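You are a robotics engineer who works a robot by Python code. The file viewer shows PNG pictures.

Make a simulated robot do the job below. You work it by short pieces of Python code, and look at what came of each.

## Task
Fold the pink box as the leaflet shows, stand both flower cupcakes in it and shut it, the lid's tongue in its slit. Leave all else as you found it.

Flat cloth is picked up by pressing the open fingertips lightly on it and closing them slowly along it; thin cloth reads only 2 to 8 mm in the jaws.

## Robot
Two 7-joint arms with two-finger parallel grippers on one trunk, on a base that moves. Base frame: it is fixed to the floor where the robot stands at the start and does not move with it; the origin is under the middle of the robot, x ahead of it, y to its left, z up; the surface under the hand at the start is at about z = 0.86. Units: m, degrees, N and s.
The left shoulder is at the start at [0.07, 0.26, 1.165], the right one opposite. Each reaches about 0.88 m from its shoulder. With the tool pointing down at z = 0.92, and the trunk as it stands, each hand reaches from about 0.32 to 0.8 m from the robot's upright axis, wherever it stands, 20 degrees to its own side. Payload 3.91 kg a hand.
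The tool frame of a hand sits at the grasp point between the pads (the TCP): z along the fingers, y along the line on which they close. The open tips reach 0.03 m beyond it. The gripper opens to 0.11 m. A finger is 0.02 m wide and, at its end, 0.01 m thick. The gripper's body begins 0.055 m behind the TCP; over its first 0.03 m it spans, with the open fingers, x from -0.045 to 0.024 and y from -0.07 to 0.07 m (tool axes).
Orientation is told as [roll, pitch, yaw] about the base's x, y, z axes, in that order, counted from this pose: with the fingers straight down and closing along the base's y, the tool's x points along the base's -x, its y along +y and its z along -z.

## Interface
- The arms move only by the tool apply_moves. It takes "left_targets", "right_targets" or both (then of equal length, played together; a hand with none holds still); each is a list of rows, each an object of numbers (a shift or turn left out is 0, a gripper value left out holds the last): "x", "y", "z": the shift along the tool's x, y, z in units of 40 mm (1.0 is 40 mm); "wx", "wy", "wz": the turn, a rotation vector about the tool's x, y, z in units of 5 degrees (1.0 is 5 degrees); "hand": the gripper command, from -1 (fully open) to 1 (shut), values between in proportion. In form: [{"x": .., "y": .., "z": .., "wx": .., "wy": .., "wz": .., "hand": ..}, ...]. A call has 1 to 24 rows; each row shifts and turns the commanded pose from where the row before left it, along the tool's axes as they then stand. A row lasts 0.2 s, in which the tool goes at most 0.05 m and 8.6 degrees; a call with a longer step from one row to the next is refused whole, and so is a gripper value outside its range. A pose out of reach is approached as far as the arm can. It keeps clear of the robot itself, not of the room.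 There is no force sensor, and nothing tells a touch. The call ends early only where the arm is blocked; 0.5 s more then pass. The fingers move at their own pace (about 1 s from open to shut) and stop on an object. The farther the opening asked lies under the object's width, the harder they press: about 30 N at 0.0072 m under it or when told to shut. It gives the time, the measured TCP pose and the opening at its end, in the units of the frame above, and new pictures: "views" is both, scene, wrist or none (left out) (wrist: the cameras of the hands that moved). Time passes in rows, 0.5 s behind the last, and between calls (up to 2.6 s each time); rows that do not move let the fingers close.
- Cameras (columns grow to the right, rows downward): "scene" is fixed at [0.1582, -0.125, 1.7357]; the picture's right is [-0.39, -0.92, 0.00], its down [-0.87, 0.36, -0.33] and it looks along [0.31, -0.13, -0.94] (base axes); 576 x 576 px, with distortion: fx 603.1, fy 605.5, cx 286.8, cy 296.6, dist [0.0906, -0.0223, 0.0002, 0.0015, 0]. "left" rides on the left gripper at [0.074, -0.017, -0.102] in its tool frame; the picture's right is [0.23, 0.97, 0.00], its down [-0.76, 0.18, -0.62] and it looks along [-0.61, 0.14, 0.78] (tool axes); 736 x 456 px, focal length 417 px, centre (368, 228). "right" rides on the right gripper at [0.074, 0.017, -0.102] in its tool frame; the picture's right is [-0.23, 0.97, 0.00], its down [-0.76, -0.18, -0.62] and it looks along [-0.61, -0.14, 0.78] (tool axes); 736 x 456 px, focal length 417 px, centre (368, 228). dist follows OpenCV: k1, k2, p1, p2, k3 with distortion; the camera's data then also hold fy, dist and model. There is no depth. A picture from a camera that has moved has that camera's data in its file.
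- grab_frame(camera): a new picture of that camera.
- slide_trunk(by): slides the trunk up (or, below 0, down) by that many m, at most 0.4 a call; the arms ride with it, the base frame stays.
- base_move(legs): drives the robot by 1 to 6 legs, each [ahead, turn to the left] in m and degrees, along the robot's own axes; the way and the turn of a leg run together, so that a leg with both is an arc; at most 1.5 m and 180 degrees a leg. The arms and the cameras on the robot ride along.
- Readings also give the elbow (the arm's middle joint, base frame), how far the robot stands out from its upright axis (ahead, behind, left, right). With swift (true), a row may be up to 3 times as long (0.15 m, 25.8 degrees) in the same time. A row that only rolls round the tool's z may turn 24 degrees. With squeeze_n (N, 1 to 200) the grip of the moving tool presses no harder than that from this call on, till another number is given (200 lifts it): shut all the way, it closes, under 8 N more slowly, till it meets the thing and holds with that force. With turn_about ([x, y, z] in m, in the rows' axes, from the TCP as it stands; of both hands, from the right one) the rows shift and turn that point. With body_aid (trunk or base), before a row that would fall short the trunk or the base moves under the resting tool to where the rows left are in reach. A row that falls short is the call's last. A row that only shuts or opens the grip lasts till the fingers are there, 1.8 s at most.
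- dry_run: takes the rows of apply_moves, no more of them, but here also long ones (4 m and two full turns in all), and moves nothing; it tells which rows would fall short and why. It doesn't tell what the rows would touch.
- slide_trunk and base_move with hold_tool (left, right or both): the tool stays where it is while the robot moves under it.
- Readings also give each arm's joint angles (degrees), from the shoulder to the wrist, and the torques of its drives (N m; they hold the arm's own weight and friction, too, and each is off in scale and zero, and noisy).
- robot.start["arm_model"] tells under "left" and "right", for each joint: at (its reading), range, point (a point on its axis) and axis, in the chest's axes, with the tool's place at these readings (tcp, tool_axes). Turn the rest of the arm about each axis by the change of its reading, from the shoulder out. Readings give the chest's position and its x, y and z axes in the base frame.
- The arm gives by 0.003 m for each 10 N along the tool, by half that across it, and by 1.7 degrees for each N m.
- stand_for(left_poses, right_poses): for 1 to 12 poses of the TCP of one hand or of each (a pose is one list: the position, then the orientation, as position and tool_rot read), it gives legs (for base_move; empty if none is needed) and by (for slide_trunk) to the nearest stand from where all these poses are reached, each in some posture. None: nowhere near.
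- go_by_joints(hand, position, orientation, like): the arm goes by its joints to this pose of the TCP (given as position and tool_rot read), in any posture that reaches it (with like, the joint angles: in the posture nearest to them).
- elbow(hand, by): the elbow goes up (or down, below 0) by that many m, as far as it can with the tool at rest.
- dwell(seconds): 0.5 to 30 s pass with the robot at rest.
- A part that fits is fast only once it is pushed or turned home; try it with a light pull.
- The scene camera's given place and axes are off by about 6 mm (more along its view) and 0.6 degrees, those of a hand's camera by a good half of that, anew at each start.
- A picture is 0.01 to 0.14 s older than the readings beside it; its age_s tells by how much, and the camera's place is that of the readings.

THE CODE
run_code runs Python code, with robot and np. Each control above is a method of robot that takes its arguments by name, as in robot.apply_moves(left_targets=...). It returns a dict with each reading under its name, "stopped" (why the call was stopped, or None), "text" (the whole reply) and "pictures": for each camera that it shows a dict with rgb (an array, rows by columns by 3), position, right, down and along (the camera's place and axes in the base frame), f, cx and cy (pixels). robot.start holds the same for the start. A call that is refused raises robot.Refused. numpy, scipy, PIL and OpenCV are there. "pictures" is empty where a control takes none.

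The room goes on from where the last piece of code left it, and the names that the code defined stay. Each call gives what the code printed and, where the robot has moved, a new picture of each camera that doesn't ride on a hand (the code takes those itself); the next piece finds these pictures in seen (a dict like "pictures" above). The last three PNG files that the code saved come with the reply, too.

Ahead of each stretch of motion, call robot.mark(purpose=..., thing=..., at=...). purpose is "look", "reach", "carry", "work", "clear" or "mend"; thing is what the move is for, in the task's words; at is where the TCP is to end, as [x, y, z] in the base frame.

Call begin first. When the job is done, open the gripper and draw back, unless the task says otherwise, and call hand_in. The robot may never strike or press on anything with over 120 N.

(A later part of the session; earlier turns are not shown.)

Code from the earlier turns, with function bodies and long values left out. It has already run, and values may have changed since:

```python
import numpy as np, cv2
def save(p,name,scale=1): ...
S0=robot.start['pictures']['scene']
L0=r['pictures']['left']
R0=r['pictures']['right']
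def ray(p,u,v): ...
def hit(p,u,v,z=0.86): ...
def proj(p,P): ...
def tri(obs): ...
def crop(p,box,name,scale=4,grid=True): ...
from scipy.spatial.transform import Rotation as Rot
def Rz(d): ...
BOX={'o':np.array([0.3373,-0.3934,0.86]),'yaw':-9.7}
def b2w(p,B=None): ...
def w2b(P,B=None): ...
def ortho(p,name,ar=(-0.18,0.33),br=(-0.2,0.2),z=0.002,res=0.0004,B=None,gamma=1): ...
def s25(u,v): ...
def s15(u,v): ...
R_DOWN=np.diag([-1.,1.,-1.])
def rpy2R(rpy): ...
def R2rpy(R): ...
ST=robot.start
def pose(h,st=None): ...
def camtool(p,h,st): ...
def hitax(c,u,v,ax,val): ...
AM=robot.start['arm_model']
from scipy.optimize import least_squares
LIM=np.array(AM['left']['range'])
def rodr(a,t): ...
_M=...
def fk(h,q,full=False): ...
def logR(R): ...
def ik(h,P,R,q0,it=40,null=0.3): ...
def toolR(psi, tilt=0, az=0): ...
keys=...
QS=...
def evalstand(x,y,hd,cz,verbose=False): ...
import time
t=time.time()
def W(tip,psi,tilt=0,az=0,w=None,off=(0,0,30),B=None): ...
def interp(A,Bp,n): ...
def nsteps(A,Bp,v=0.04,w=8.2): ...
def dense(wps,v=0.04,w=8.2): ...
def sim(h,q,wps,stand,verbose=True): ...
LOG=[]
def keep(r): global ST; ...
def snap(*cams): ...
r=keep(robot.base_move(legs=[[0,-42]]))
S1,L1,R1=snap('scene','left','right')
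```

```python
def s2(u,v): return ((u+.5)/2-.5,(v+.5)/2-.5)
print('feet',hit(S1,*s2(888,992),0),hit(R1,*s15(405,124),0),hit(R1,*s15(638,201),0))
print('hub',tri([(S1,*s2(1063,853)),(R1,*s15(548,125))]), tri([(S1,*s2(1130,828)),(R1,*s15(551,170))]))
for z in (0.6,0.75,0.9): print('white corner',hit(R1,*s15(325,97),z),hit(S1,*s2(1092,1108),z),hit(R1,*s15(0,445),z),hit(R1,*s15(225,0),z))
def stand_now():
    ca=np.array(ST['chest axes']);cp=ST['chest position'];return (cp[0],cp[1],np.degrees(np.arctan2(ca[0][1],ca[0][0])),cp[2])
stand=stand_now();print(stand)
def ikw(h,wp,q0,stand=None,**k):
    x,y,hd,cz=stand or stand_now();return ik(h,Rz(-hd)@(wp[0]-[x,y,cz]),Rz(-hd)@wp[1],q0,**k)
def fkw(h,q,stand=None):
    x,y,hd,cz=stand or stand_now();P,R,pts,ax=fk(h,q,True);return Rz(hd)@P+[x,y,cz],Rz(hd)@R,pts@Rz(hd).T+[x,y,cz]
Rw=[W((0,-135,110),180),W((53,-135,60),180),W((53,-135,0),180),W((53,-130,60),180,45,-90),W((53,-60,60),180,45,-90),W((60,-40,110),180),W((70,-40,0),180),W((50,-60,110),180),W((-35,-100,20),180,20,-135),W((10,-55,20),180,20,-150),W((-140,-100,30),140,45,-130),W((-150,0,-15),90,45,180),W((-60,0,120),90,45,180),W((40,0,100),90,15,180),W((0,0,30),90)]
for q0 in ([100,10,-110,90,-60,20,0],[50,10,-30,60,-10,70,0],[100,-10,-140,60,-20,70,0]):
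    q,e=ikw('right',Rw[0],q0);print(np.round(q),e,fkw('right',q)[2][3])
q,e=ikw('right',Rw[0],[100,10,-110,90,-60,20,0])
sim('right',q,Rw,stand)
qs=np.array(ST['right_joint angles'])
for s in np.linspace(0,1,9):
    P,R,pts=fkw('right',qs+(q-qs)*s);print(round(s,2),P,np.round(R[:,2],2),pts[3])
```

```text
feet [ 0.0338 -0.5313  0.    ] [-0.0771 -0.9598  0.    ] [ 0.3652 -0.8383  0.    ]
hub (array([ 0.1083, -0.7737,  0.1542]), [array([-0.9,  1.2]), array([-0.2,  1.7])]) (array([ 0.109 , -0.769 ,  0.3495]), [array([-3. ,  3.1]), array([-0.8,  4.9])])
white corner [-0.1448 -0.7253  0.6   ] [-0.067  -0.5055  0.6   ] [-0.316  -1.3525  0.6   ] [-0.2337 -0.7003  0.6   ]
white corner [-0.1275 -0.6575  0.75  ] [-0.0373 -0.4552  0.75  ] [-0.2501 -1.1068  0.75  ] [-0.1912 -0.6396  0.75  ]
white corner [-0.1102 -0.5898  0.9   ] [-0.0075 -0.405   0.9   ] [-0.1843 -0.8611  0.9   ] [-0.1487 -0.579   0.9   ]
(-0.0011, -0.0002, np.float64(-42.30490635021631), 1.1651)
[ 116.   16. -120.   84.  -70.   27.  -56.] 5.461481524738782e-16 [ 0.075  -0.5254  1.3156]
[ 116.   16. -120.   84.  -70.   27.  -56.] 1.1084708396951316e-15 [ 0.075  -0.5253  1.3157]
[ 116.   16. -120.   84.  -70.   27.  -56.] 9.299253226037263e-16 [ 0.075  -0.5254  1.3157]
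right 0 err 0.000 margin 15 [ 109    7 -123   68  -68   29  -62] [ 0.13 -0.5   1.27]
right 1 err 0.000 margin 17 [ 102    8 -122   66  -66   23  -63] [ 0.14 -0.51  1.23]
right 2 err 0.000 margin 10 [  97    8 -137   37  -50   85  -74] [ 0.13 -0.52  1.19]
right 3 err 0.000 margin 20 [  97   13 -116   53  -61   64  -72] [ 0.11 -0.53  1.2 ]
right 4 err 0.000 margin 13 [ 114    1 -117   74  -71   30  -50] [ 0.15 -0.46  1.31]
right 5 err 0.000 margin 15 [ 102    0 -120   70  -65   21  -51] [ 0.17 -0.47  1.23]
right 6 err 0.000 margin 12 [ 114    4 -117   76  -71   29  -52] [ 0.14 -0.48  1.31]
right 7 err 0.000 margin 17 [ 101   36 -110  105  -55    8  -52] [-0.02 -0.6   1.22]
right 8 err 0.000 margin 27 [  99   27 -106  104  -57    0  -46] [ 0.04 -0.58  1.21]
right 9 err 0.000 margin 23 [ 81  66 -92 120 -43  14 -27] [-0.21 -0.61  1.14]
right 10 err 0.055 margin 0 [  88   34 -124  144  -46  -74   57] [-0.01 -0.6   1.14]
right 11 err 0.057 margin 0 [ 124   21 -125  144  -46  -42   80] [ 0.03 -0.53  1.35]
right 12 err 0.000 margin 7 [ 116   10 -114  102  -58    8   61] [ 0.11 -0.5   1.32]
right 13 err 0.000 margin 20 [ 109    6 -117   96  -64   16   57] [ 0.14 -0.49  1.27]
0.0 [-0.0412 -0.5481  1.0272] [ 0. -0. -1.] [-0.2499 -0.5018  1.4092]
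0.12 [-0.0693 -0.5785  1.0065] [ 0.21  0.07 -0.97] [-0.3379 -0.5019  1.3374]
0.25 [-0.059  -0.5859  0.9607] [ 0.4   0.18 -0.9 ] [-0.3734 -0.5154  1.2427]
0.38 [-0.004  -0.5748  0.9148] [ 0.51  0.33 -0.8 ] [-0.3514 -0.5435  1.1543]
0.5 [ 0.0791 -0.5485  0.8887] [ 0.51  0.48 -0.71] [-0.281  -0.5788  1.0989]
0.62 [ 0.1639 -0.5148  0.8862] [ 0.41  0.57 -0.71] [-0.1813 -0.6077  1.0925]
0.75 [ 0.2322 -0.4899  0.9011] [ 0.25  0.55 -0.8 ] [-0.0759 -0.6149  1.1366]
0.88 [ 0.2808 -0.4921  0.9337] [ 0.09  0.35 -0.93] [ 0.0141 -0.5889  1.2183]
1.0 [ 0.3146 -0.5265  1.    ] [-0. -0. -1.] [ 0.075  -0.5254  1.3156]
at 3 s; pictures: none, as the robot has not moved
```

```python
CMD={h:(pose(h)[0],pose(h)[1],110.) for h in('left','right')}
def rows_for(h,seq,start=None):
    P,R,w=start or CMD[h];rows=[]
    for P2,R2,w2 in seq:
        d=R.T@(P2-P)/0.04;rv=np.degrees(logR(R.T@R2))/5
        row={k:float(v) for k,v in zip(('x','y','z','wx','wy','wz'),np.r_[d,rv])}
        if w2 is not None: w=w2
        row['hand']=float(np.clip(1-2*w/110.,-1,1))
        rows.append(row);P,R=P2,R2
    return rows,(P,R,w)
def tipb(h,off=(0,0,30),B=None):
    P,R=pose(h);return w2b(P+R@np.array(off)/1000,B)*1000
def report():
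    for h in('left','right'):
        P,R=pose(h);e=(P-CMD[h][0])@Rz(BOX['yaw'])*1000;er=np.degrees(logR(R@CMD[h][1].T))@Rz(BOX['yaw'])
        print(h,'tip',np.round(tipb(h),1),'err',np.round(e,1),np.round(er,1),'w %.1f'%(1000*ST[h+'_gripper_width']),'q',np.round(ST[h+'_joint angles']).astype(int),'tq',np.round(ST[h+'_joint torques'],1),'elb',np.round(ST[h+'_elbow'],2))
    print('clock',ST['clock'],'chest z',ST['chest position'][2])
def play(L=None,R=None,quiet=False,**kw):
    seqs={h:list(s) for h,s in(('left',L),('right',R)) if s}
    n=max(len(s) for s in seqs.values())
    for h in seqs: seqs[h]+= [seqs[h][-1]]*(n-len(seqs[h]))
    nch=int(np.ceil(n/24));sz=int(np.ceil(n/nch))
    for i in range(0,n,sz):
        args={};end={}
        for h,s in seqs.items(): args[h+'_targets'],end[h]=rows_for(h,s[i:i+sz])
        r=keep(robot.apply_moves(**args,**kw));CMD.update(end)
        if r['stopped']: print(r['text']);break
    if not quiet: report()
    return r
def dry(L=None,R=None):
    args={h+'_targets':rows_for(h,s)[0] for h,s in(('left',L),('right',R)) if s}
    print(robot.dry_run(**args)['text'])
def gbj(h,wp,like):
    r=keep(robot.go_by_joints(hand=h,position=[float(v) for v in wp[0]],orientation=[float(v) for v in R2rpy(wp[1])],like=[float(v) for v in like]))
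    CMD[h]=(wp[0],wp[1],CMD[h][2]);report();return r
wp=W((-20,-150,165),115)
q,e=ikw('right',wp,[100,10,-110,90,-60,20,0]);print(q,e,wp[0])
robot.mark(purpose='reach',thing='right side wall of the box',at=[float(v) for v in wp[0]])
r=gbj('right',wp,q);print(r['text'])
S2,R2,L2=snap('scene','right','left');save(S2,'a.png',2);save(R2,'c.png',1.5)
```

```text
[ 123.6767   17.8595 -122.7323   86.0569  -71.1737   33.2224    6.8423] 1.547237345865165e-15 [ 0.2923 -0.5379  1.055 ]
left tip [ 42.4  42.1 211.7] err [0.7 0.4 0.8] [0. 0. 0.] w 110.0 q [ 137   -9 -132   84  -42   51 -172] tq [18.4  7.8  2.6 -6.  -0.1 -0.   0. ] elb [ 0.37 -0.09  1.42]
right tip [ -21.  -148.1  166.9] err [-1.   2.   1.9] [-0.   0.1  0.2] w 110.1 q [ 123   18 -120   86  -74   32    6] tq [32.6 -0.8  5.5 -3.4  0.  -0.1 -0.1] elb [ 0.05 -0.52  1.35]
clock 7.7 chest z 1.165
clock: 7.7
left_position: [0.3862, -0.359, 1.1017]
left_tool_rot: [0.0, 0.0, -42.3]
left_gripper_width: 0.11
left_joint angles: [137.4, -9.3, -132.4, 84.0, -42.1, 51.2, -172.3]
left_joint torques: [18.37, 7.84, 2.61, -5.99, -0.1, -0.01, 0.02]
left_elbow: [0.3681, -0.0942, 1.4231]
right_position: [0.2917, -0.5358, 1.0569]
right_tool_rot: [0.1, 0.0, 105.5]
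right_gripper_width: 0.1101
right_joint angles: [122.6, 18.5, -120.2, 85.9, -73.8, 31.9, 5.9]
right_joint torques: [32.65, -0.85, 5.49, -3.43, 0.0, -0.1, -0.07]
right_elbow: [0.0481, -0.5215, 1.3507]
trunk travel left (down, up): [-0.675, 0.265]
robot x, y, heading: [-0.0007, 0.004, -42.4]
stands out: [0.655, 0.284, 0.325, 0.435]
chest position: [-0.0007, 0.0007, 1.165]
chest axes: [[0.7397, -0.6729, 0.0], [0.6729, 0.7397, 0.0], [0.0, 0.0, 1.0]]
at 8 s; pictures: scene, a.png, c.png
```

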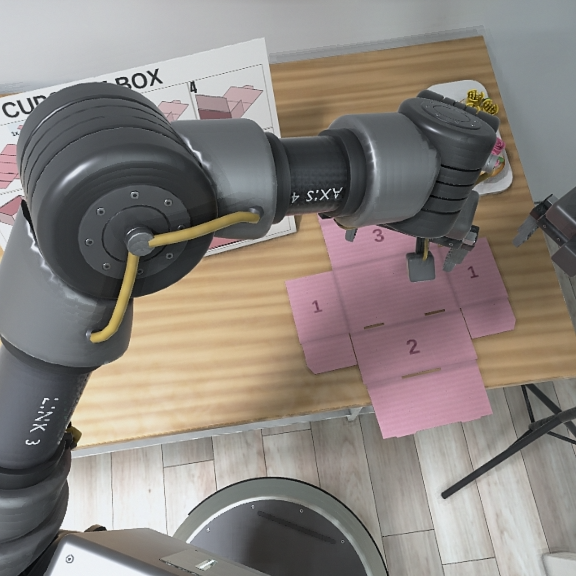

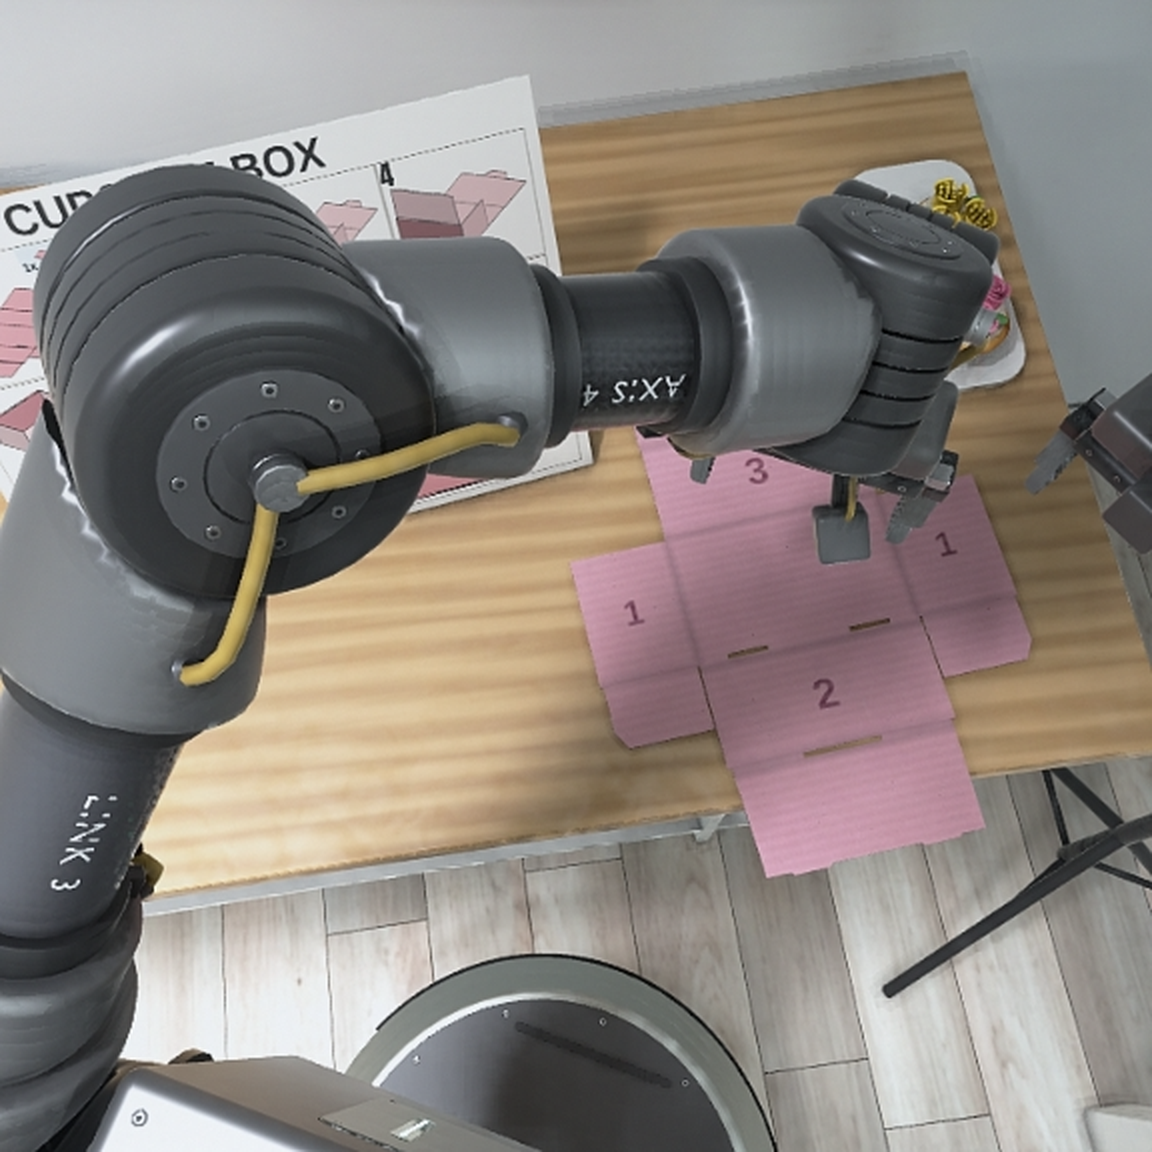

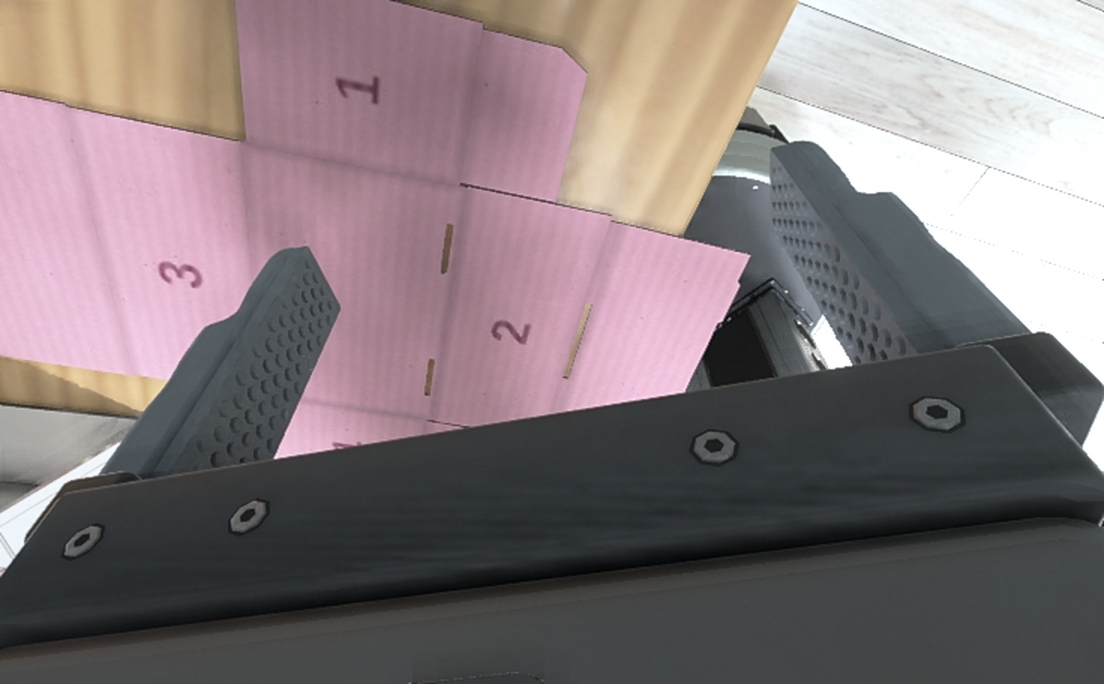

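```python
CMD['left']=(pose('left')[0],pose('left')[1],110.)
Ls=interp(CMD['left'],W((50,60,140),82,w=85),14)
Rs=interp(CMD['right'],W((40,-140,90),180,w=70),14)
dry(Ls,Rs)
robot.mark(purpose='reach',thing='box base and right side wall',at=[float(v) for v in Rs[-1][0]])
play(Ls,Rs)
S3,L3,R3=snap('scene','left','right');save(S3,'a.png',2);save(L3,'b.png',1.5);save(R3,'c.png',1.5)
```

```text
every row is in reach
left tip [ 49.1  60.2 139.5] err [-0.8  0.1 -0.5] [0.  0.1 0.2] w 85.0 q [ 120   -1 -114   87  -67   32  -67] tq [21.1  4.5  5.7 -4.  -0.2  0.2 -0.1] elb [ 0.45 -0.11  1.35]
right tip [  39.9 -140.6   89.4] err [-0.  -0.7 -0.6] [0.1 0.1 0.2] w 70.1 q [ 114    9 -128   73  -64   33  -59] tq [36.   1.4  5.  -4.3  0.1 -0.  -0. ] elb [ 0.11 -0.5   1.3 ]
clock 11.3 chest z 1.1648
at 11 s; pictures: scene, a.png, b.png, c.png
```

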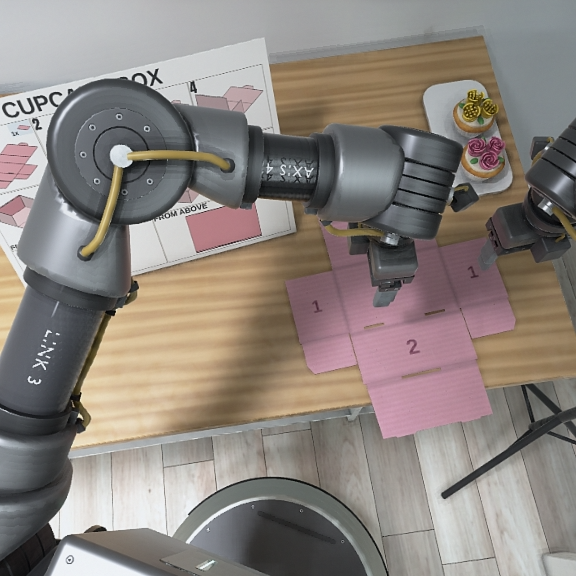

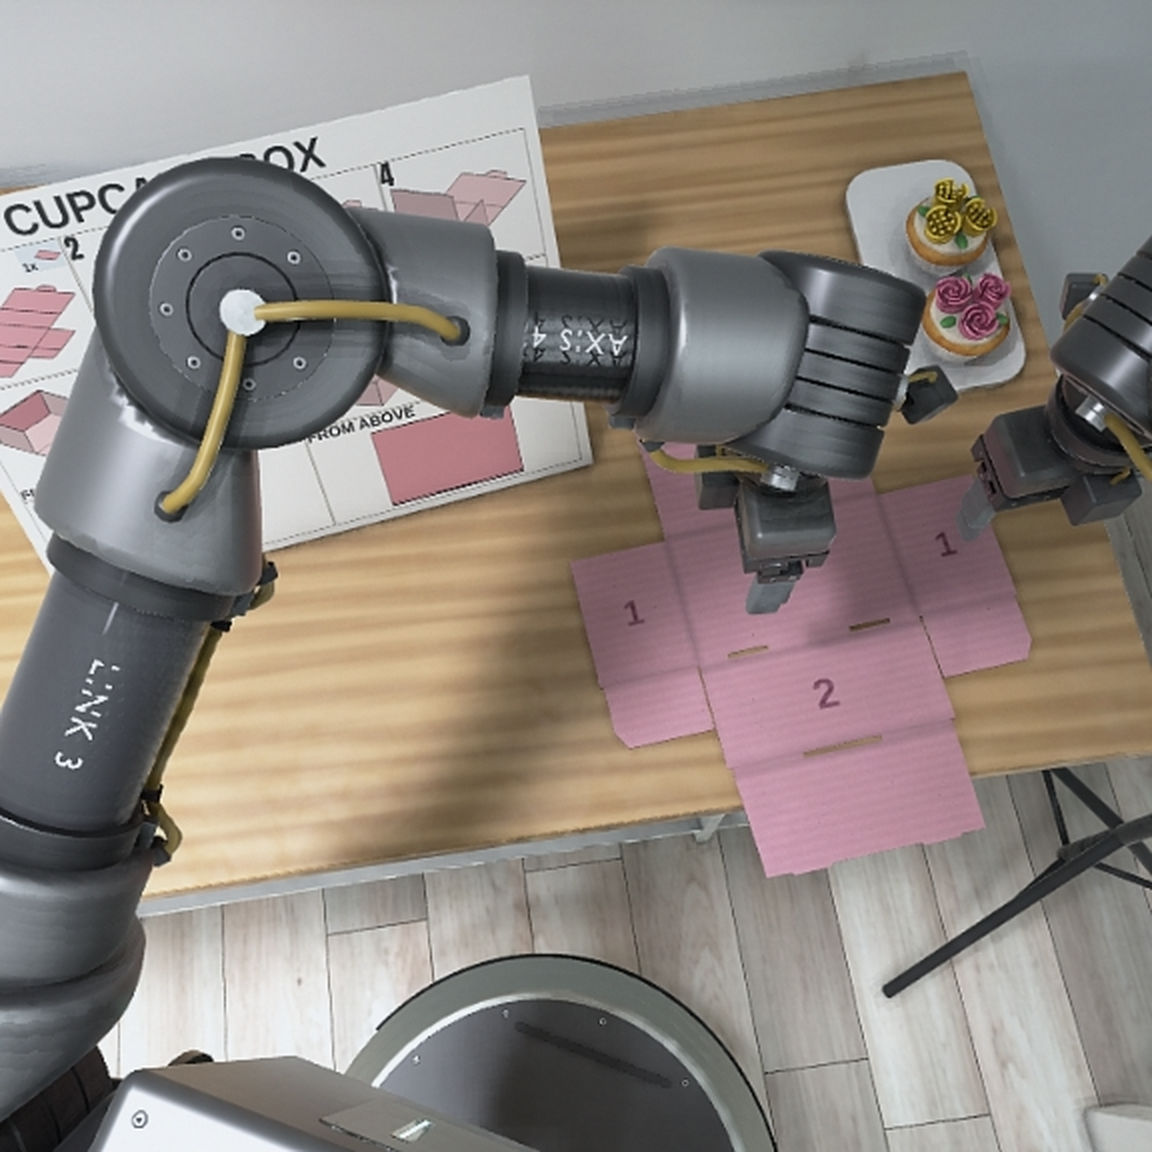

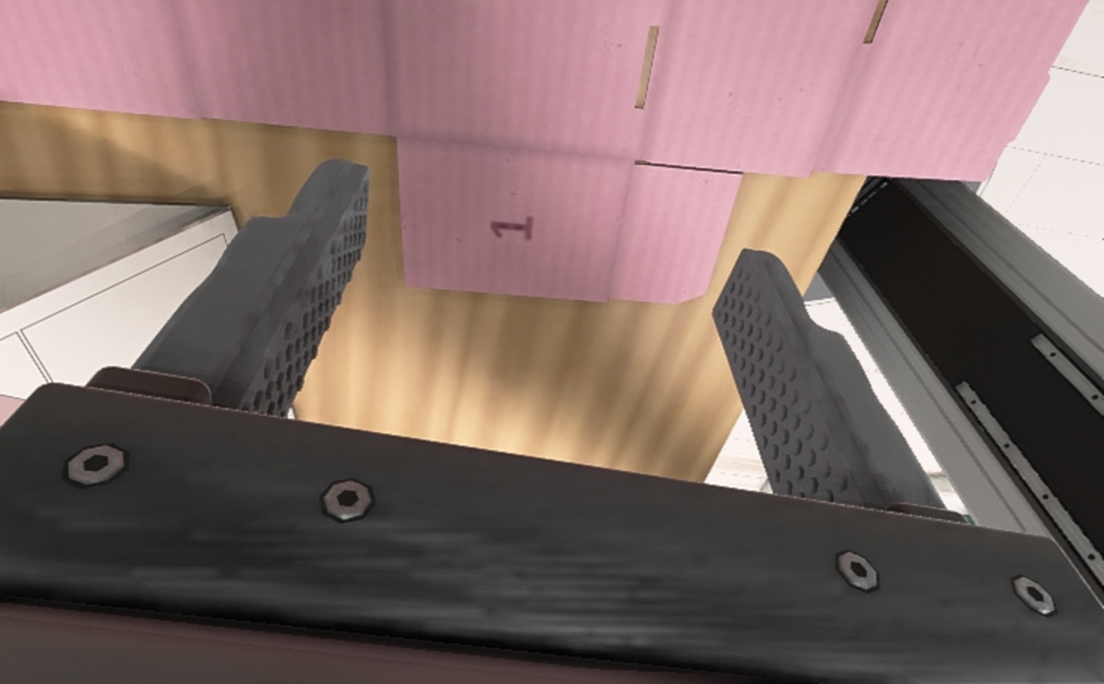

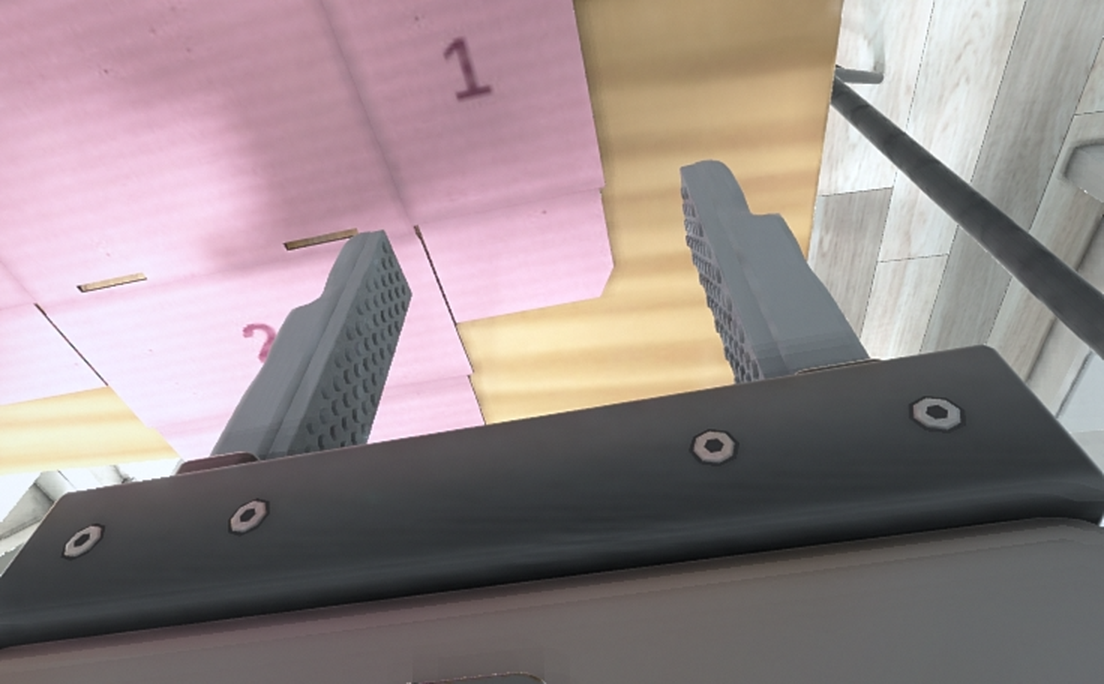

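```python
Ls=interp(CMD['left'],W((53,42,35),180,w=60),12)
Rs=interp(CMD['right'],W((53,-138,30),180,w=60),12)
robot.mark(purpose='reach',thing='box base and right side wall',at=[float(v) for v in Rs[-1][0]])
play(Ls,Rs)
S4,L4,R4=snap('scene','left','right');save(S4,'a.png',2);save(L4,'b.png',1.5);save(R4,'c.png',1.5)
```

```text
left tip [52.6 42.1 33.9] err [-0.3  0.1 -1.1] [-0.   0.1  0.3] w 60.0 q [ 104   -3 -110   80  -71   18   26] tq [21.6  3.1  6.7 -2.2 -0.2 -0.  -0.1] elb [ 0.46 -0.14  1.25]
right tip [  53.1 -138.3   29.2] err [-0.  -0.3 -0.8] [-0.1 -0.3  0.2] w 60.0 q [ 108    7 -129   69  -61   29  -59] tq [36.6  0.1  5.2 -3.8  0.1  0.  -0.1] elb [ 0.13 -0.5   1.26]
clock 14.6 chest z 1.1645
at 15 s; pictures: scene, a.png, b.png, c.png
```

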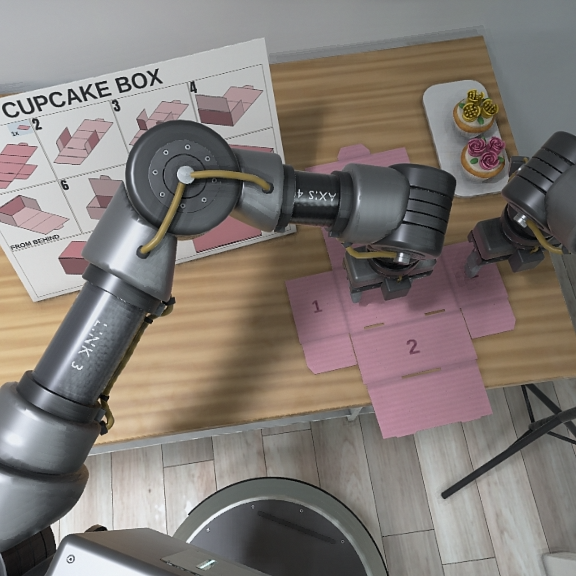

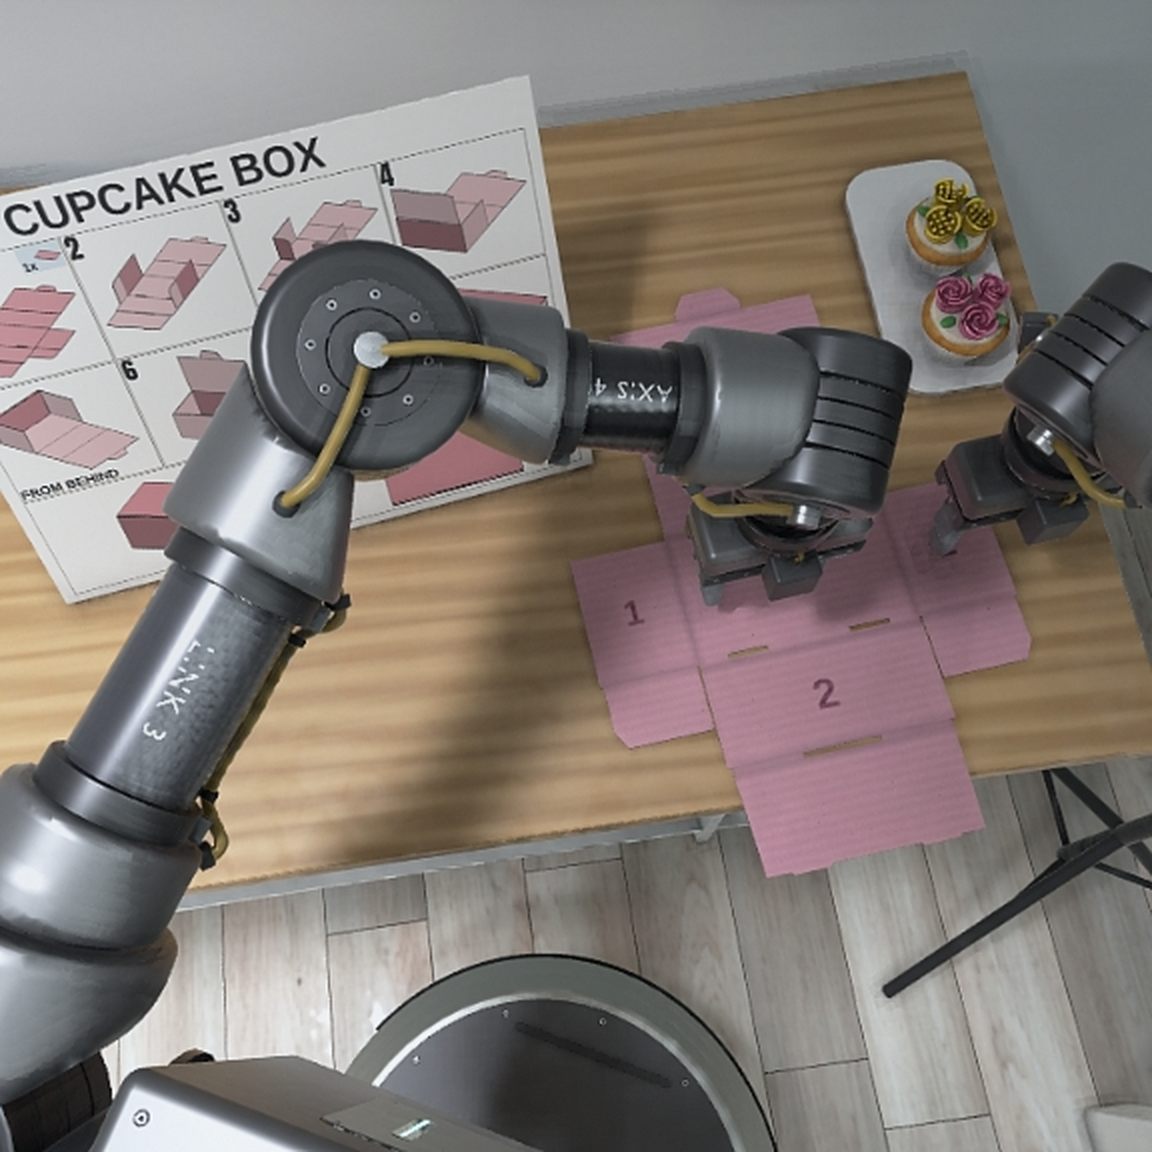

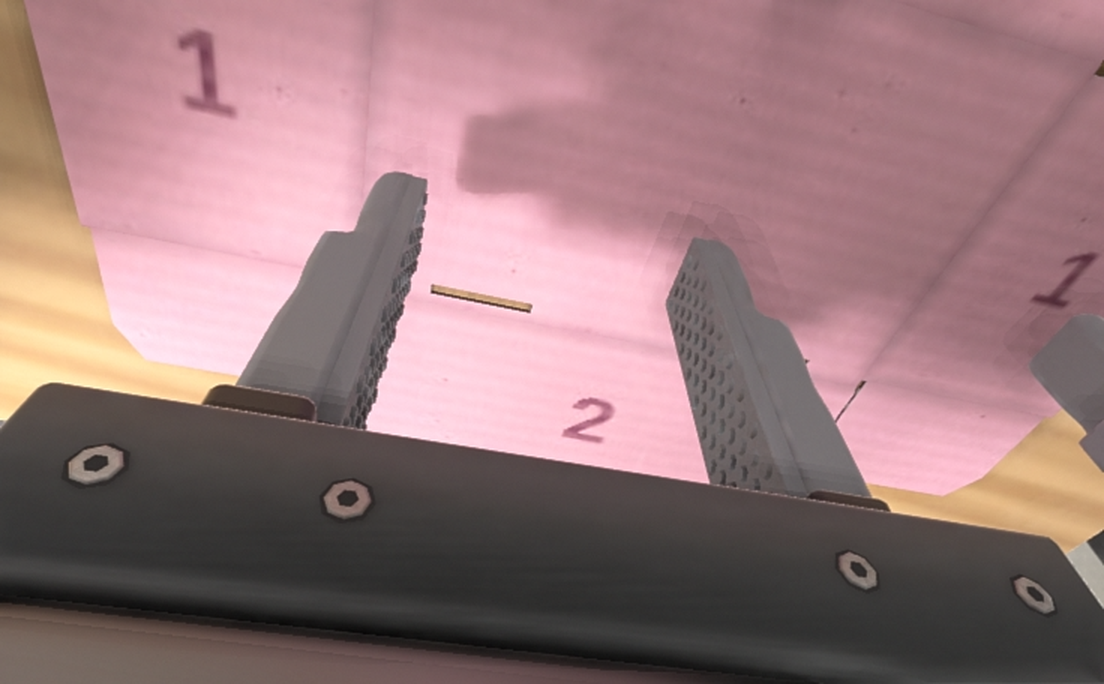

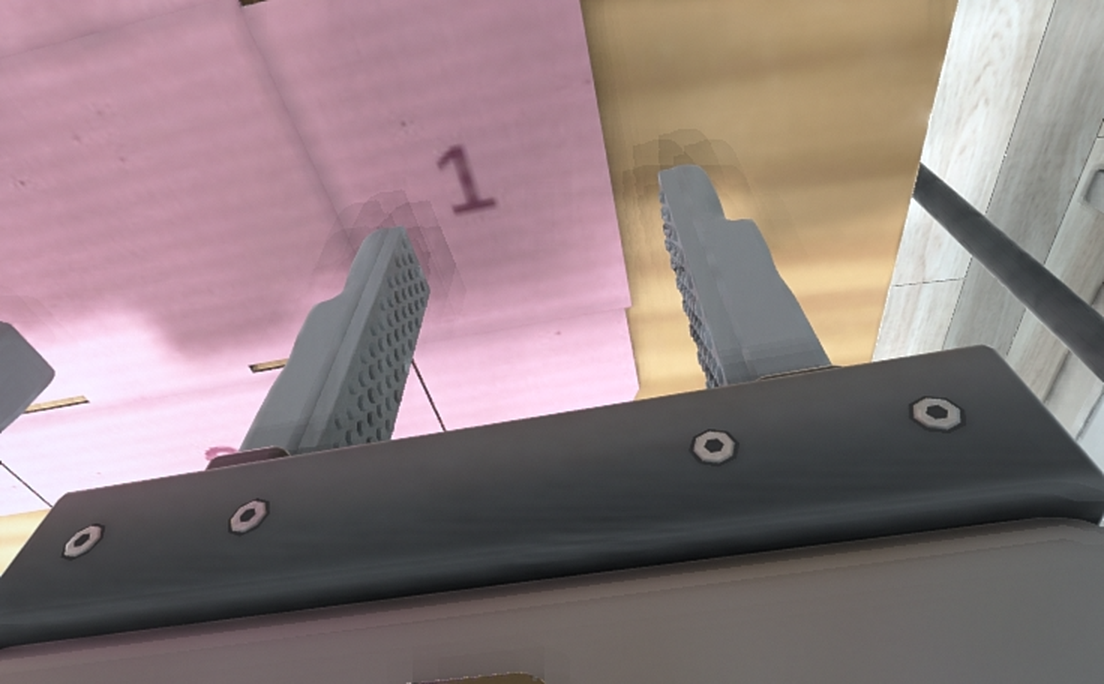

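```python
for p,c in ((S0,'scene'),(L0,'left'),(R0,'right')):
    p['cam']=c;p['st']={k:v for k,v in robot.start.items() if k not in('pictures','arm_model')}
OBS={
'R0':(R0,1.5,dict(slotOL=(806,66),slotIL=(729,70),slotIR=(573,78),slotOR=(497,81),notchR=(439,77),notchL=(867,55),wallFR=(260,88),backR=(474,290),wallFL=(1057,45))),
'L1':(L1,1.5,dict(notchR=(299,50),slotOR=(344,38),slotIR=(402,18),wallFR=(176,100),earOR=(131,31),backR=(400,227),backL=(683,134),wallBL=(829,85),lidL=(735,376),lidR=(512,430))),
'R2':(R2,1.5,dict(backR=(246,141),notchR=(461,185),wallFR=(483,23),earOR=(563,47),earFR=(587,72),earIR=(557,202),ftopR=(612,215),innerR=(750,255),slotOR=(450,224),slotIR=(444,273),slotIL=(432,359),slotOL=(428,395),slitR=(589,305),slitL=(566,378),notchL=(428,420))),
'L3':(L3,1.5,dict(backL=(397,136),wallBL=(405,286),wallFL=(608,302),earOL=(680,303),earFL=(706,293),earIL=(741,172),notchL=(636,162),slotOL=(639,108),slotIL=(654,27),slitL=(868,43),ftopL=(811,177),innerL=(988,181))),
'R3':(R3,1.5,dict(wallFR=(604,187),earOR=(614,266),earFR=(603,295),earIR=(457,323),notchR=(417,226),slotOR=(357,233),slotIR=(285,246),slotIL=(145,277),slotOL=(79,289),notchL=(37,305),earIL=(106,386),ftopR=(472,373))),
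'L4':(L4,1.5,dict(wallFL=(80,225),earOL=(113,324),earFL=(147,360),slotOL=(431,289),slotIL=(532,308),notchR=(863,382),earFR=(942,495),earOR=(985,477))),
'R4':(R4,1.5,dict(wallFR=(632,307),backR=(240,5),slotIR=(250,369),slotIL=(87,400))),
'S0':(S0,2.5,dict(lidL=(763,420),lidR=(1013,368),backL=(832,677),wallBL=(714,704),wallFL=(751,860),earOL=(770,918),earFL=(788,936),earIL=(890,912),notchL=(874,834),notchR=(1152,771),earIR=(1183,847),earFR=(1283,824),ftopL=(912,961),ftopR=(1194,899),innerL=(959,1096),innerR=(1231,1034),slitL=(1005,943),slitR=(1101,923),slotOL=(911,820),slotIL=(960,810),slotIR=(1062,786),slotOR=(1112,776))),
'S2':(S2,2,dict(wallBR=(973,477),wallFR=(1018,597),earOR=(1030,642),earFR=(1026,659))),
}
FOBS=[(R0,110,[(1,1,771,148),(-1,1,771,226),(1,-1,304,247),(-1,-1,339,307)]),(R3,70,[(1,-1,384,231),(-1,-1,411,293),(1,1,681,167)]),(R4,60,[(1,-1,403,227),(-1,-1,429,290),(1,1,659,171)]),
(L0,110,[(1,-1,309,154),(1,1,792,261),(-1,1,758,320)]),(L3,85,[(1,-1,368,167),(1,1,743,250),(-1,1,713,313)]),(L4,60,[(1,-1,427,180),(1,1,694,239),(-1,1,667,302)])]
LM0=dict(slotO=(3,63),slotI=(3,32),notch=(1,86.5),wallF=(1,162),wallB=(102,162),back=(102,86),earO=(-37,160),earF=(-49,151),earI=(-49,88),ftop=(-80,85),inner=(-159,80),slit=(-82,29),lid=(289,85.5))
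LN=list(LM0)
def camM(p): return np.array([p['right'],p['down'],p['along']],float).T
def orth(M): u,s,vt=np.linalg.svd(M);return u@vt
NOM={}
for h,ps in (('left',[L0,L1,L3,L4]),('right',[R0,R2,R3,R4])):
    cs=[camtool(p,h,p['st']) for p in ps]
    print(h,[np.round(c['position']*1000,1) for c in cs])
    NOM[h]=(np.mean([c['position'] for c in cs],0),orth(np.mean([camM(c) for c in cs],0)))
def mk(p,P,M): return dict(p,position=P,right=M[:,0],down=M[:,1],along=M[:,2])
def rv(v): return Rot.from_rotvec(np.radians(v)).as_matrix()
def unpack(x):
    d={};i=0
    for k,n in [('left',6),('right',6),('scene',6),('box',4),('fin',3),('pre',3),('lm',2*len(LN)),('views',6*7)]: d[k]=x[i:i+n];i+=n
    return d
def toolcam(h,c): return NOM[h][0]+c[:3]/1000,NOM[h][1]@rv(c[3:])
def resid(x,verbose=False):
    d=unpack(x);out=[];B={'o':np.array([0.3373,-0.3934,0.86])+d['box'][:3]/1000,'yaw':-9.7+d['box'][3]}
    lm={n:np.array(LM0[n])+d['lm'][2*i:2*i+2] for i,n in enumerate(LN)}
    for j,(nm,(p,sc,ob)) in enumerate(OBS.items()):
        if p['cam']=='scene': cam=mk(p,p['position']+d['scene'][:3]/1000,orth(camM(p))@rv(d['scene'][3:]))
        else:
            P,R=pose(p['cam'],p['st']);v=d['views'][6*j:6*j+6];P=P+v[:3]/1000;R=rv(v[3:])@R
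            if nm=='R0': P=Rz(d['pre'][2])@P+np.r_[d['pre'][:2]/1000,0];R=Rz(d['pre'][2])@R
            t,M=toolcam(p['cam'],d[p['cam']]);cam=mk(p,P+R@t,R@M)
        X=np.array([[lm[k[:-1]][0],lm[k[:-1]][1]*(1 if k[-1]=='L' else -1),0] for k in ob])/1000
        e=proj(cam,b2w(X,B))-((np.array(list(ob.values()))+.5)/sc-.5)
        if verbose: print(nm,'rms %.2f max %.2f'%(e.std(),abs(e).max()))
        out+=list(e.ravel()/0.7)
    for p,w,fo in FOBS:
        t,M=toolcam(p['cam'],d[p['cam']]);cam=mk(p,t,M)
        X=np.array([[sx*(10+d['fin'][0]),sy*(w/2+d['fin'][1]),30+d['fin'][2]] for sx,sy,u,v in fo])/1000
        e=proj(cam,X)-((np.array([f[2:] for f in fo])+.5)/1.5-.5)
        if verbose: print('fin',p['cam'],w,np.round(e.ravel(),1))
        out+=list(e.ravel()/0.8)
    out+=list(d['left']/[3,3,3,.4,.4,.4])+list(d['right']/[3,3,3,.4,.4,.4])+list(d['scene']/[6,6,8,.6,.6,.6])+list(d['fin']/[1,1,2])+list(d['pre']/[3,3,.3])+list(d['lm']/5)+list(d['views']/np.tile([.4,.4,.4,.08,.08,.08],7))
    out.append((lm['notch'][0]-1)/0.01)
    return np.array(out)
sol=least_squares(resid,np.zeros(28+2*len(LN)+42),loss='soft_l1');d=unpack(sol.x);resid(sol.x,True)
sd=unpack(np.sqrt(np.diag(np.linalg.inv(sol.jac.T@sol.jac))))
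for k in ['left','right','scene','box','fin','pre']: print(k,np.round(d[k],2),np.round(sd[k],2))
print({n:np.round(np.array(LM0[n])+d['lm'][2*i:2*i+2],1).tolist() for i,n in enumerate(LN)})
```

```text
left [array([  75. ,  -18.3, -101.5]), array([  74.2,  -18.2, -101.5]), array([  74. ,  -17.7, -101.9]), array([  73.7,  -17.1, -100.5])]
right [array([  75.3,   17. , -102.8]), array([  74.2,   18.8, -100.6]), array([  72.6,   16.9, -102.1]), array([  74.8,   18.5, -100.7])]
R0 rms 0.37 max 0.95
L1 rms 0.42 max 0.84
R2 rms 0.47 max 1.07
L3 rms 0.77 max 2.39
R3 rms 0.63 max 2.04
L4 rms 0.75 max 2.50
R4 rms 0.33 max 0.69
S0 rms 0.41 max 1.34
S2 rms 0.54 max 0.90
fin right 110 [ 0.   0.   0.7 -2.6  2.3  0.   0.5  0.4]
fin right 70 [-0.5 -0.1 -0.1  0.3  0.   0.2]
fin right 60 [-0.2 -0.2  0.  -0.1  0.   0.6]
fin left 110 [-0.3  0.3  0.  -0.7  0.   0.7]
fin left 85 [ 0.3  0.3  0.4 -0.4 -0.2 -0.7]
fin left 60 [-0.3  0.1 -0.1 -0.3 -0.5  0.4]
left [-2.27 -0.44  3.22 -0.15  0.28 -0.22] [0.62 0.34 1.94 0.15 0.11 0.09]
right [-3.27  2.26 -4.24  0.45  0.25 -0.25] [0.61 0.38 1.99 0.17 0.13 0.1 ]
scene [ 3.69  3.41 10.53  0.12 -0.3   0.19] [4.58 4.66 3.95 0.29 0.3  0.15]
box [ 7.81  5.07  0.81 -0.16] [0.36 0.34 2.04 0.1 ]
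fin [-0.64  1.08  0.6 ] [0.11 0.22 1.9 ]
pre [ 0.22 -0.52  0.16] [1.16 1.03 0.13]
{'slotO': [3.9, 63.7], 'slotI': [4.1, 32.1], 'notch': [1.0, 87.4], 'wallF': [1.4, 163.6], 'wallB': [105.6, 163.9], 'back': [106.5, 86.4], 'earO': [-34.3, 161.4], 'earF': [-47.9, 153.3], 'earI': [-47.9, 88.7], 'ftop': [-78.9, 86.4], 'inner': [-159.8, 80.2], 'slit': [-81.3, 29.5], 'lid': [294.4, 86.6]}
at 15 s; pictures: none, as the robot has not moved
```

```python
def campose_tool(p):
    h=p['cam'];M=orth(camM(p));R=M@NOM[h][1].T;return p['position']-R@NOM[h][0],R
NOM['left']=(np.array([0.074,-0.0174,-0.1017]),NOM['left'][1]);NOM['right']=(np.array([0.074,0.0174,-0.1017]),NOM['right'][1])
print(NOM)
for p,wp in ((L3,W((50,60,140),82)),(L4,W((53,42,35),180)),(R2,W((-20,-150,165),115)),(R3,W((40,-140,90),180)),(R4,W((53,-138,30),180))):
    P,R=campose_tool(p);P2,R2_=pose(p['cam'],p['st'])
    print(np.round((P-wp[0])*1000,1),np.round(np.degrees(logR(R@wp[1].T)),2),'|',np.round((P2-wp[0])*1000,1),np.round(np.degrees(logR(R2_@wp[1].T)),2))
for i in range(3):
    p=robot.grab_frame(camera='right')['pictures']['right'];print(p['position'],p['along'])
_pose=pose
PM={id(p['st']):{} for p,_,_ in OBS.values()}
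def resid2(x,verbose=False):
    global pose
    def pp(h,st=None):
        for p,_,_ in OBS.values():
            if p['st'] is st and p['cam']==h: return campose_tool(p)
    pose=pp
    try: return resid(x,verbose)
    finally: pose=_pose
sol2=least_squares(resid2,sol.x,loss='soft_l1');d2=unpack(sol2.x);resid2(sol2.x,True);print(sol.cost,sol2.cost)
for s,dd in((sol,d),(sol2,d2)):
    C=np.linalg.inv(s.jac.T@s.jac);v=np.zeros(len(s.x));v[20]=1;v[24]=1
    print('touch',dd['box'][2]+dd['fin'][2],np.sqrt(v@C@v),dd['box'],dd['left'],dd['right'],dd['fin']);print(np.round(dd['views'].reshape(7,6),2))
```

```text
{'left': (array([ 0.074 , -0.0174, -0.1017]), array([[ 0.2276, -0.7613, -0.6072],
       [ 0.9737,  0.1771,  0.143 ],
       [-0.0013, -0.6238,  0.7816]])), 'right': (array([ 0.074 ,  0.0174, -0.1017]), array([[-0.229 , -0.761 , -0.607 ],
       [ 0.9734, -0.179 , -0.1428],
       [ 0.    , -0.6236,  0.7818]]))}
[-0.4  0.1 -0.4] [-0.04  0.12  0.05] | [-0.8  0.3 -0.5] [0.03 0.1  0.2 ]
[-0.7  0.  -2.2] [0.15 0.15 0.37] | [-0.3  0.1 -1.1] [0.02 0.1  0.3 ]
[-1.9  1.3  0.6] [-0.15  0.06  0.27] | [-0.6  2.1  1.9] [-0.03  0.1   0.2 ]
[-1.4 -0.  -0.2] [0.02 0.13 0.11] | [-0.1 -0.7 -0.6] [0.12 0.08 0.2 ]
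[ 0.3 -1.3 -1.6] [-0.1  -0.16  0.15] | [-0.1 -0.2 -0.8] [-0.15 -0.28  0.2 ]
[ 0.4364 -0.5689  1.0203] [-0.5727  0.2402 -0.7838]
[ 0.4364 -0.5689  1.0203] [-0.5727  0.2402 -0.7838]
[ 0.4364 -0.5689  1.0203] [-0.5727  0.2402 -0.7838]
R0 rms 0.30 max 0.61
L1 rms 0.46 max 1.04
R2 rms 0.43 max 0.92
L3 rms 0.75 max 2.03
R3 rms 0.61 max 1.93
L4 rms 0.78 max 2.63
R4 rms 0.35 max 0.61
S0 rms 0.41 max 1.39
S2 rms 0.54 max 0.96
fin right 110 [ 0.1 -0.1  0.8 -2.6  2.1  0.1  0.5  0.4]
fin right 70 [-0.7 -0.1 -0.1  0.4  0.   0.1]
fin right 60 [-0.4 -0.2 -0.   0.   0.   0.6]
fin left 110 [-0.2  0.5 -0.1 -0.9 -0.   0.5]
fin left 85 [ 0.3  0.5  0.3 -0.5 -0.3 -0.8]
fin left 60 [-0.3  0.2 -0.2 -0.4 -0.6  0.3]
59.44952464327477 60.67945883263241
touch 1.4107315452787703 0.8070050094872723 [ 7.8085  5.073   0.8125 -0.1585] [-2.2703 -0.4359  3.2214 -0.1476  0.2809 -0.217 ] [-3.2656  2.2553 -4.2406  0.4496  0.2508 -0.2458] [-0.6432  1.0824  0.5982]
[[ 0.   -0.01  0.75  0.02 -0.01  0.01]
 [-0.08  0.02  0.12 -0.01  0.01 -0.01]
 [ 0.17 -0.26 -0.38 -0.05 -0.02  0.02]
 [-0.15  0.01  0.1   0.01  0.01 -0.01]
 [-0.16  0.48  0.1   0.01  0.03 -0.01]
 [-0.1  -0.68 -0.27 -0.03  0.    0.  ]
 [ 0.41  0.27 -0.21  0.01 -0.01 -0.04]]
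touch 0.5180858143207941 0.7855910745056375 [ 7.2134  5.1426  0.054  -0.2254] [-1.9118 -1.0114  3.3854 -0.1925  0.3167 -0.1474] [-2.8136  2.8493 -3.9011  0.3172  0.2062 -0.2322] [-0.6237  1.085   0.4641]
[[ 0.02  0.01  0.11  0.02 -0.   -0.  ]
 [-0.15  0.01  0.18 -0.01  0.02 -0.02]
 [ 0.43  0.03  0.08  0.03 -0.05 -0.03]
 [-0.66  0.05 -0.02  0.01  0.01  0.03]
 [ 0.57 -0.21 -0.41 -0.03 -0.03  0.01]
 [-0.03 -0.44 -0.04 -0.08  0.01 -0.05]
 [-0.14  0.85 -0.03  0.    0.   -0.01]]
at 15 s; pictures: none, as the robot has not moved
```

```python
CAL={k:(d[k]+d2[k])/2 for k in('left','right','scene','box','fin')}
BOX={'o':np.array([0.3373,-0.3934,0.86-0.0015])+CAL['box'][:3]/1000,'yaw':-9.7+CAL['box'][3]};print(BOX)
BOX0=dict(BOX)
def toolpose(p):
    P1,R1_=campose_tool(p);P2,R2_=pose(p['cam'],p['st']);return (P1+P2)/2,orth(R1_+R2_)
def cal(p):
    if p['cam']=='scene': return mk(p,p['position']+CAL['scene'][:3]/1000,orth(camM(p))@rv(CAL['scene'][3:]))
    P,R=toolpose(p);t,M=toolcam(p['cam'],CAL[p['cam']]);return mk(p,P+R@t,R@M)
def look(*cams,sc=None):
    ps=[cal(snap(c)) for c in cams]
    for p,n in zip(ps,'abc'): save(p,n+'.png',sc or (2 if p['cam']=='scene' else 1.5))
    return ps if len(ps)>1 else ps[0]
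def trib(obs):
    X,e=tri([(p,(u+.5)/s-.5,(v+.5)/s-.5) for p,u,v,s in obs]);return np.round(w2b(X)*1000,1),e
def hitb(p,u,v,s,ax,val,B=None):
    B=B or BOX
    o,dd=ray(p,(u+.5)/s-.5,(v+.5)/s-.5);o=w2b(o,B)*1000;dd=dd@Rz(B['yaw']);return np.round(o+dd*(val-o[ax])/dd[ax],1)
TIP=30.5
def pad(s,w): return (0,s*(w/2+1),TIP)
Ls=interp(CMD['left'],W((53,38,6),180,w=60,off=(0,0,TIP)),2);Ls+=interp(Ls[-1],W((53,38,-1.3),180,w=60,off=(0,0,TIP)),3)
Rs=interp(CMD['right'],W((53,-167.5,6),180,2.5,-90,w=60,off=pad(1,60)),2);Rs+=interp(Rs[-1],W((53,-167,-0.3),180,2.5,-90,w=60,off=pad(1,60)),3)
robot.mark(purpose='reach',thing='edge of the right side wall',at=[float(v) for v in Rs[-1][0]])
play(Ls,Rs)
S5,L5,R5=look('scene','left','right')
for p in (L5,R5): print(np.round((campose_tool(p)[0]-CMD[p['cam']][0])@Rz(BOX['yaw'])*1000,1))
crop(R5,(380,60,540,200),'a.png',6)
```

```text
{'o': array([ 0.3448, -0.3883,  0.8589]), 'yaw': np.float64(-9.89195448955796)}
left tip [55.  38.6  3.5] err [2.  0.6 4.3] [ 0.   0.  -0.1] w 60.0 q [ 101   -3 -112   79  -69   16   25] tq [18.4  0.   4.6 -1.1 -0.1  0.4  0.1] elb [ 0.47 -0.14  1.23]
right tip [  52.5 -134.8    3.1] err [-0.5  1.4  1.5] [-0.2 -0.   0.1] w 60.0 q [ 104    6 -129   66  -59   29  -59] tq [35.6  1.1  4.8 -2.5  0.   0.1  0. ] elb [ 0.14 -0.5   1.24]
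clock 15.9 chest z 1.1645
[-1.8 -0.3  0.8]
[-2.7 -2.1  5. ]
at 16 s; pictures: scene, b.png, c.png, a.png
```

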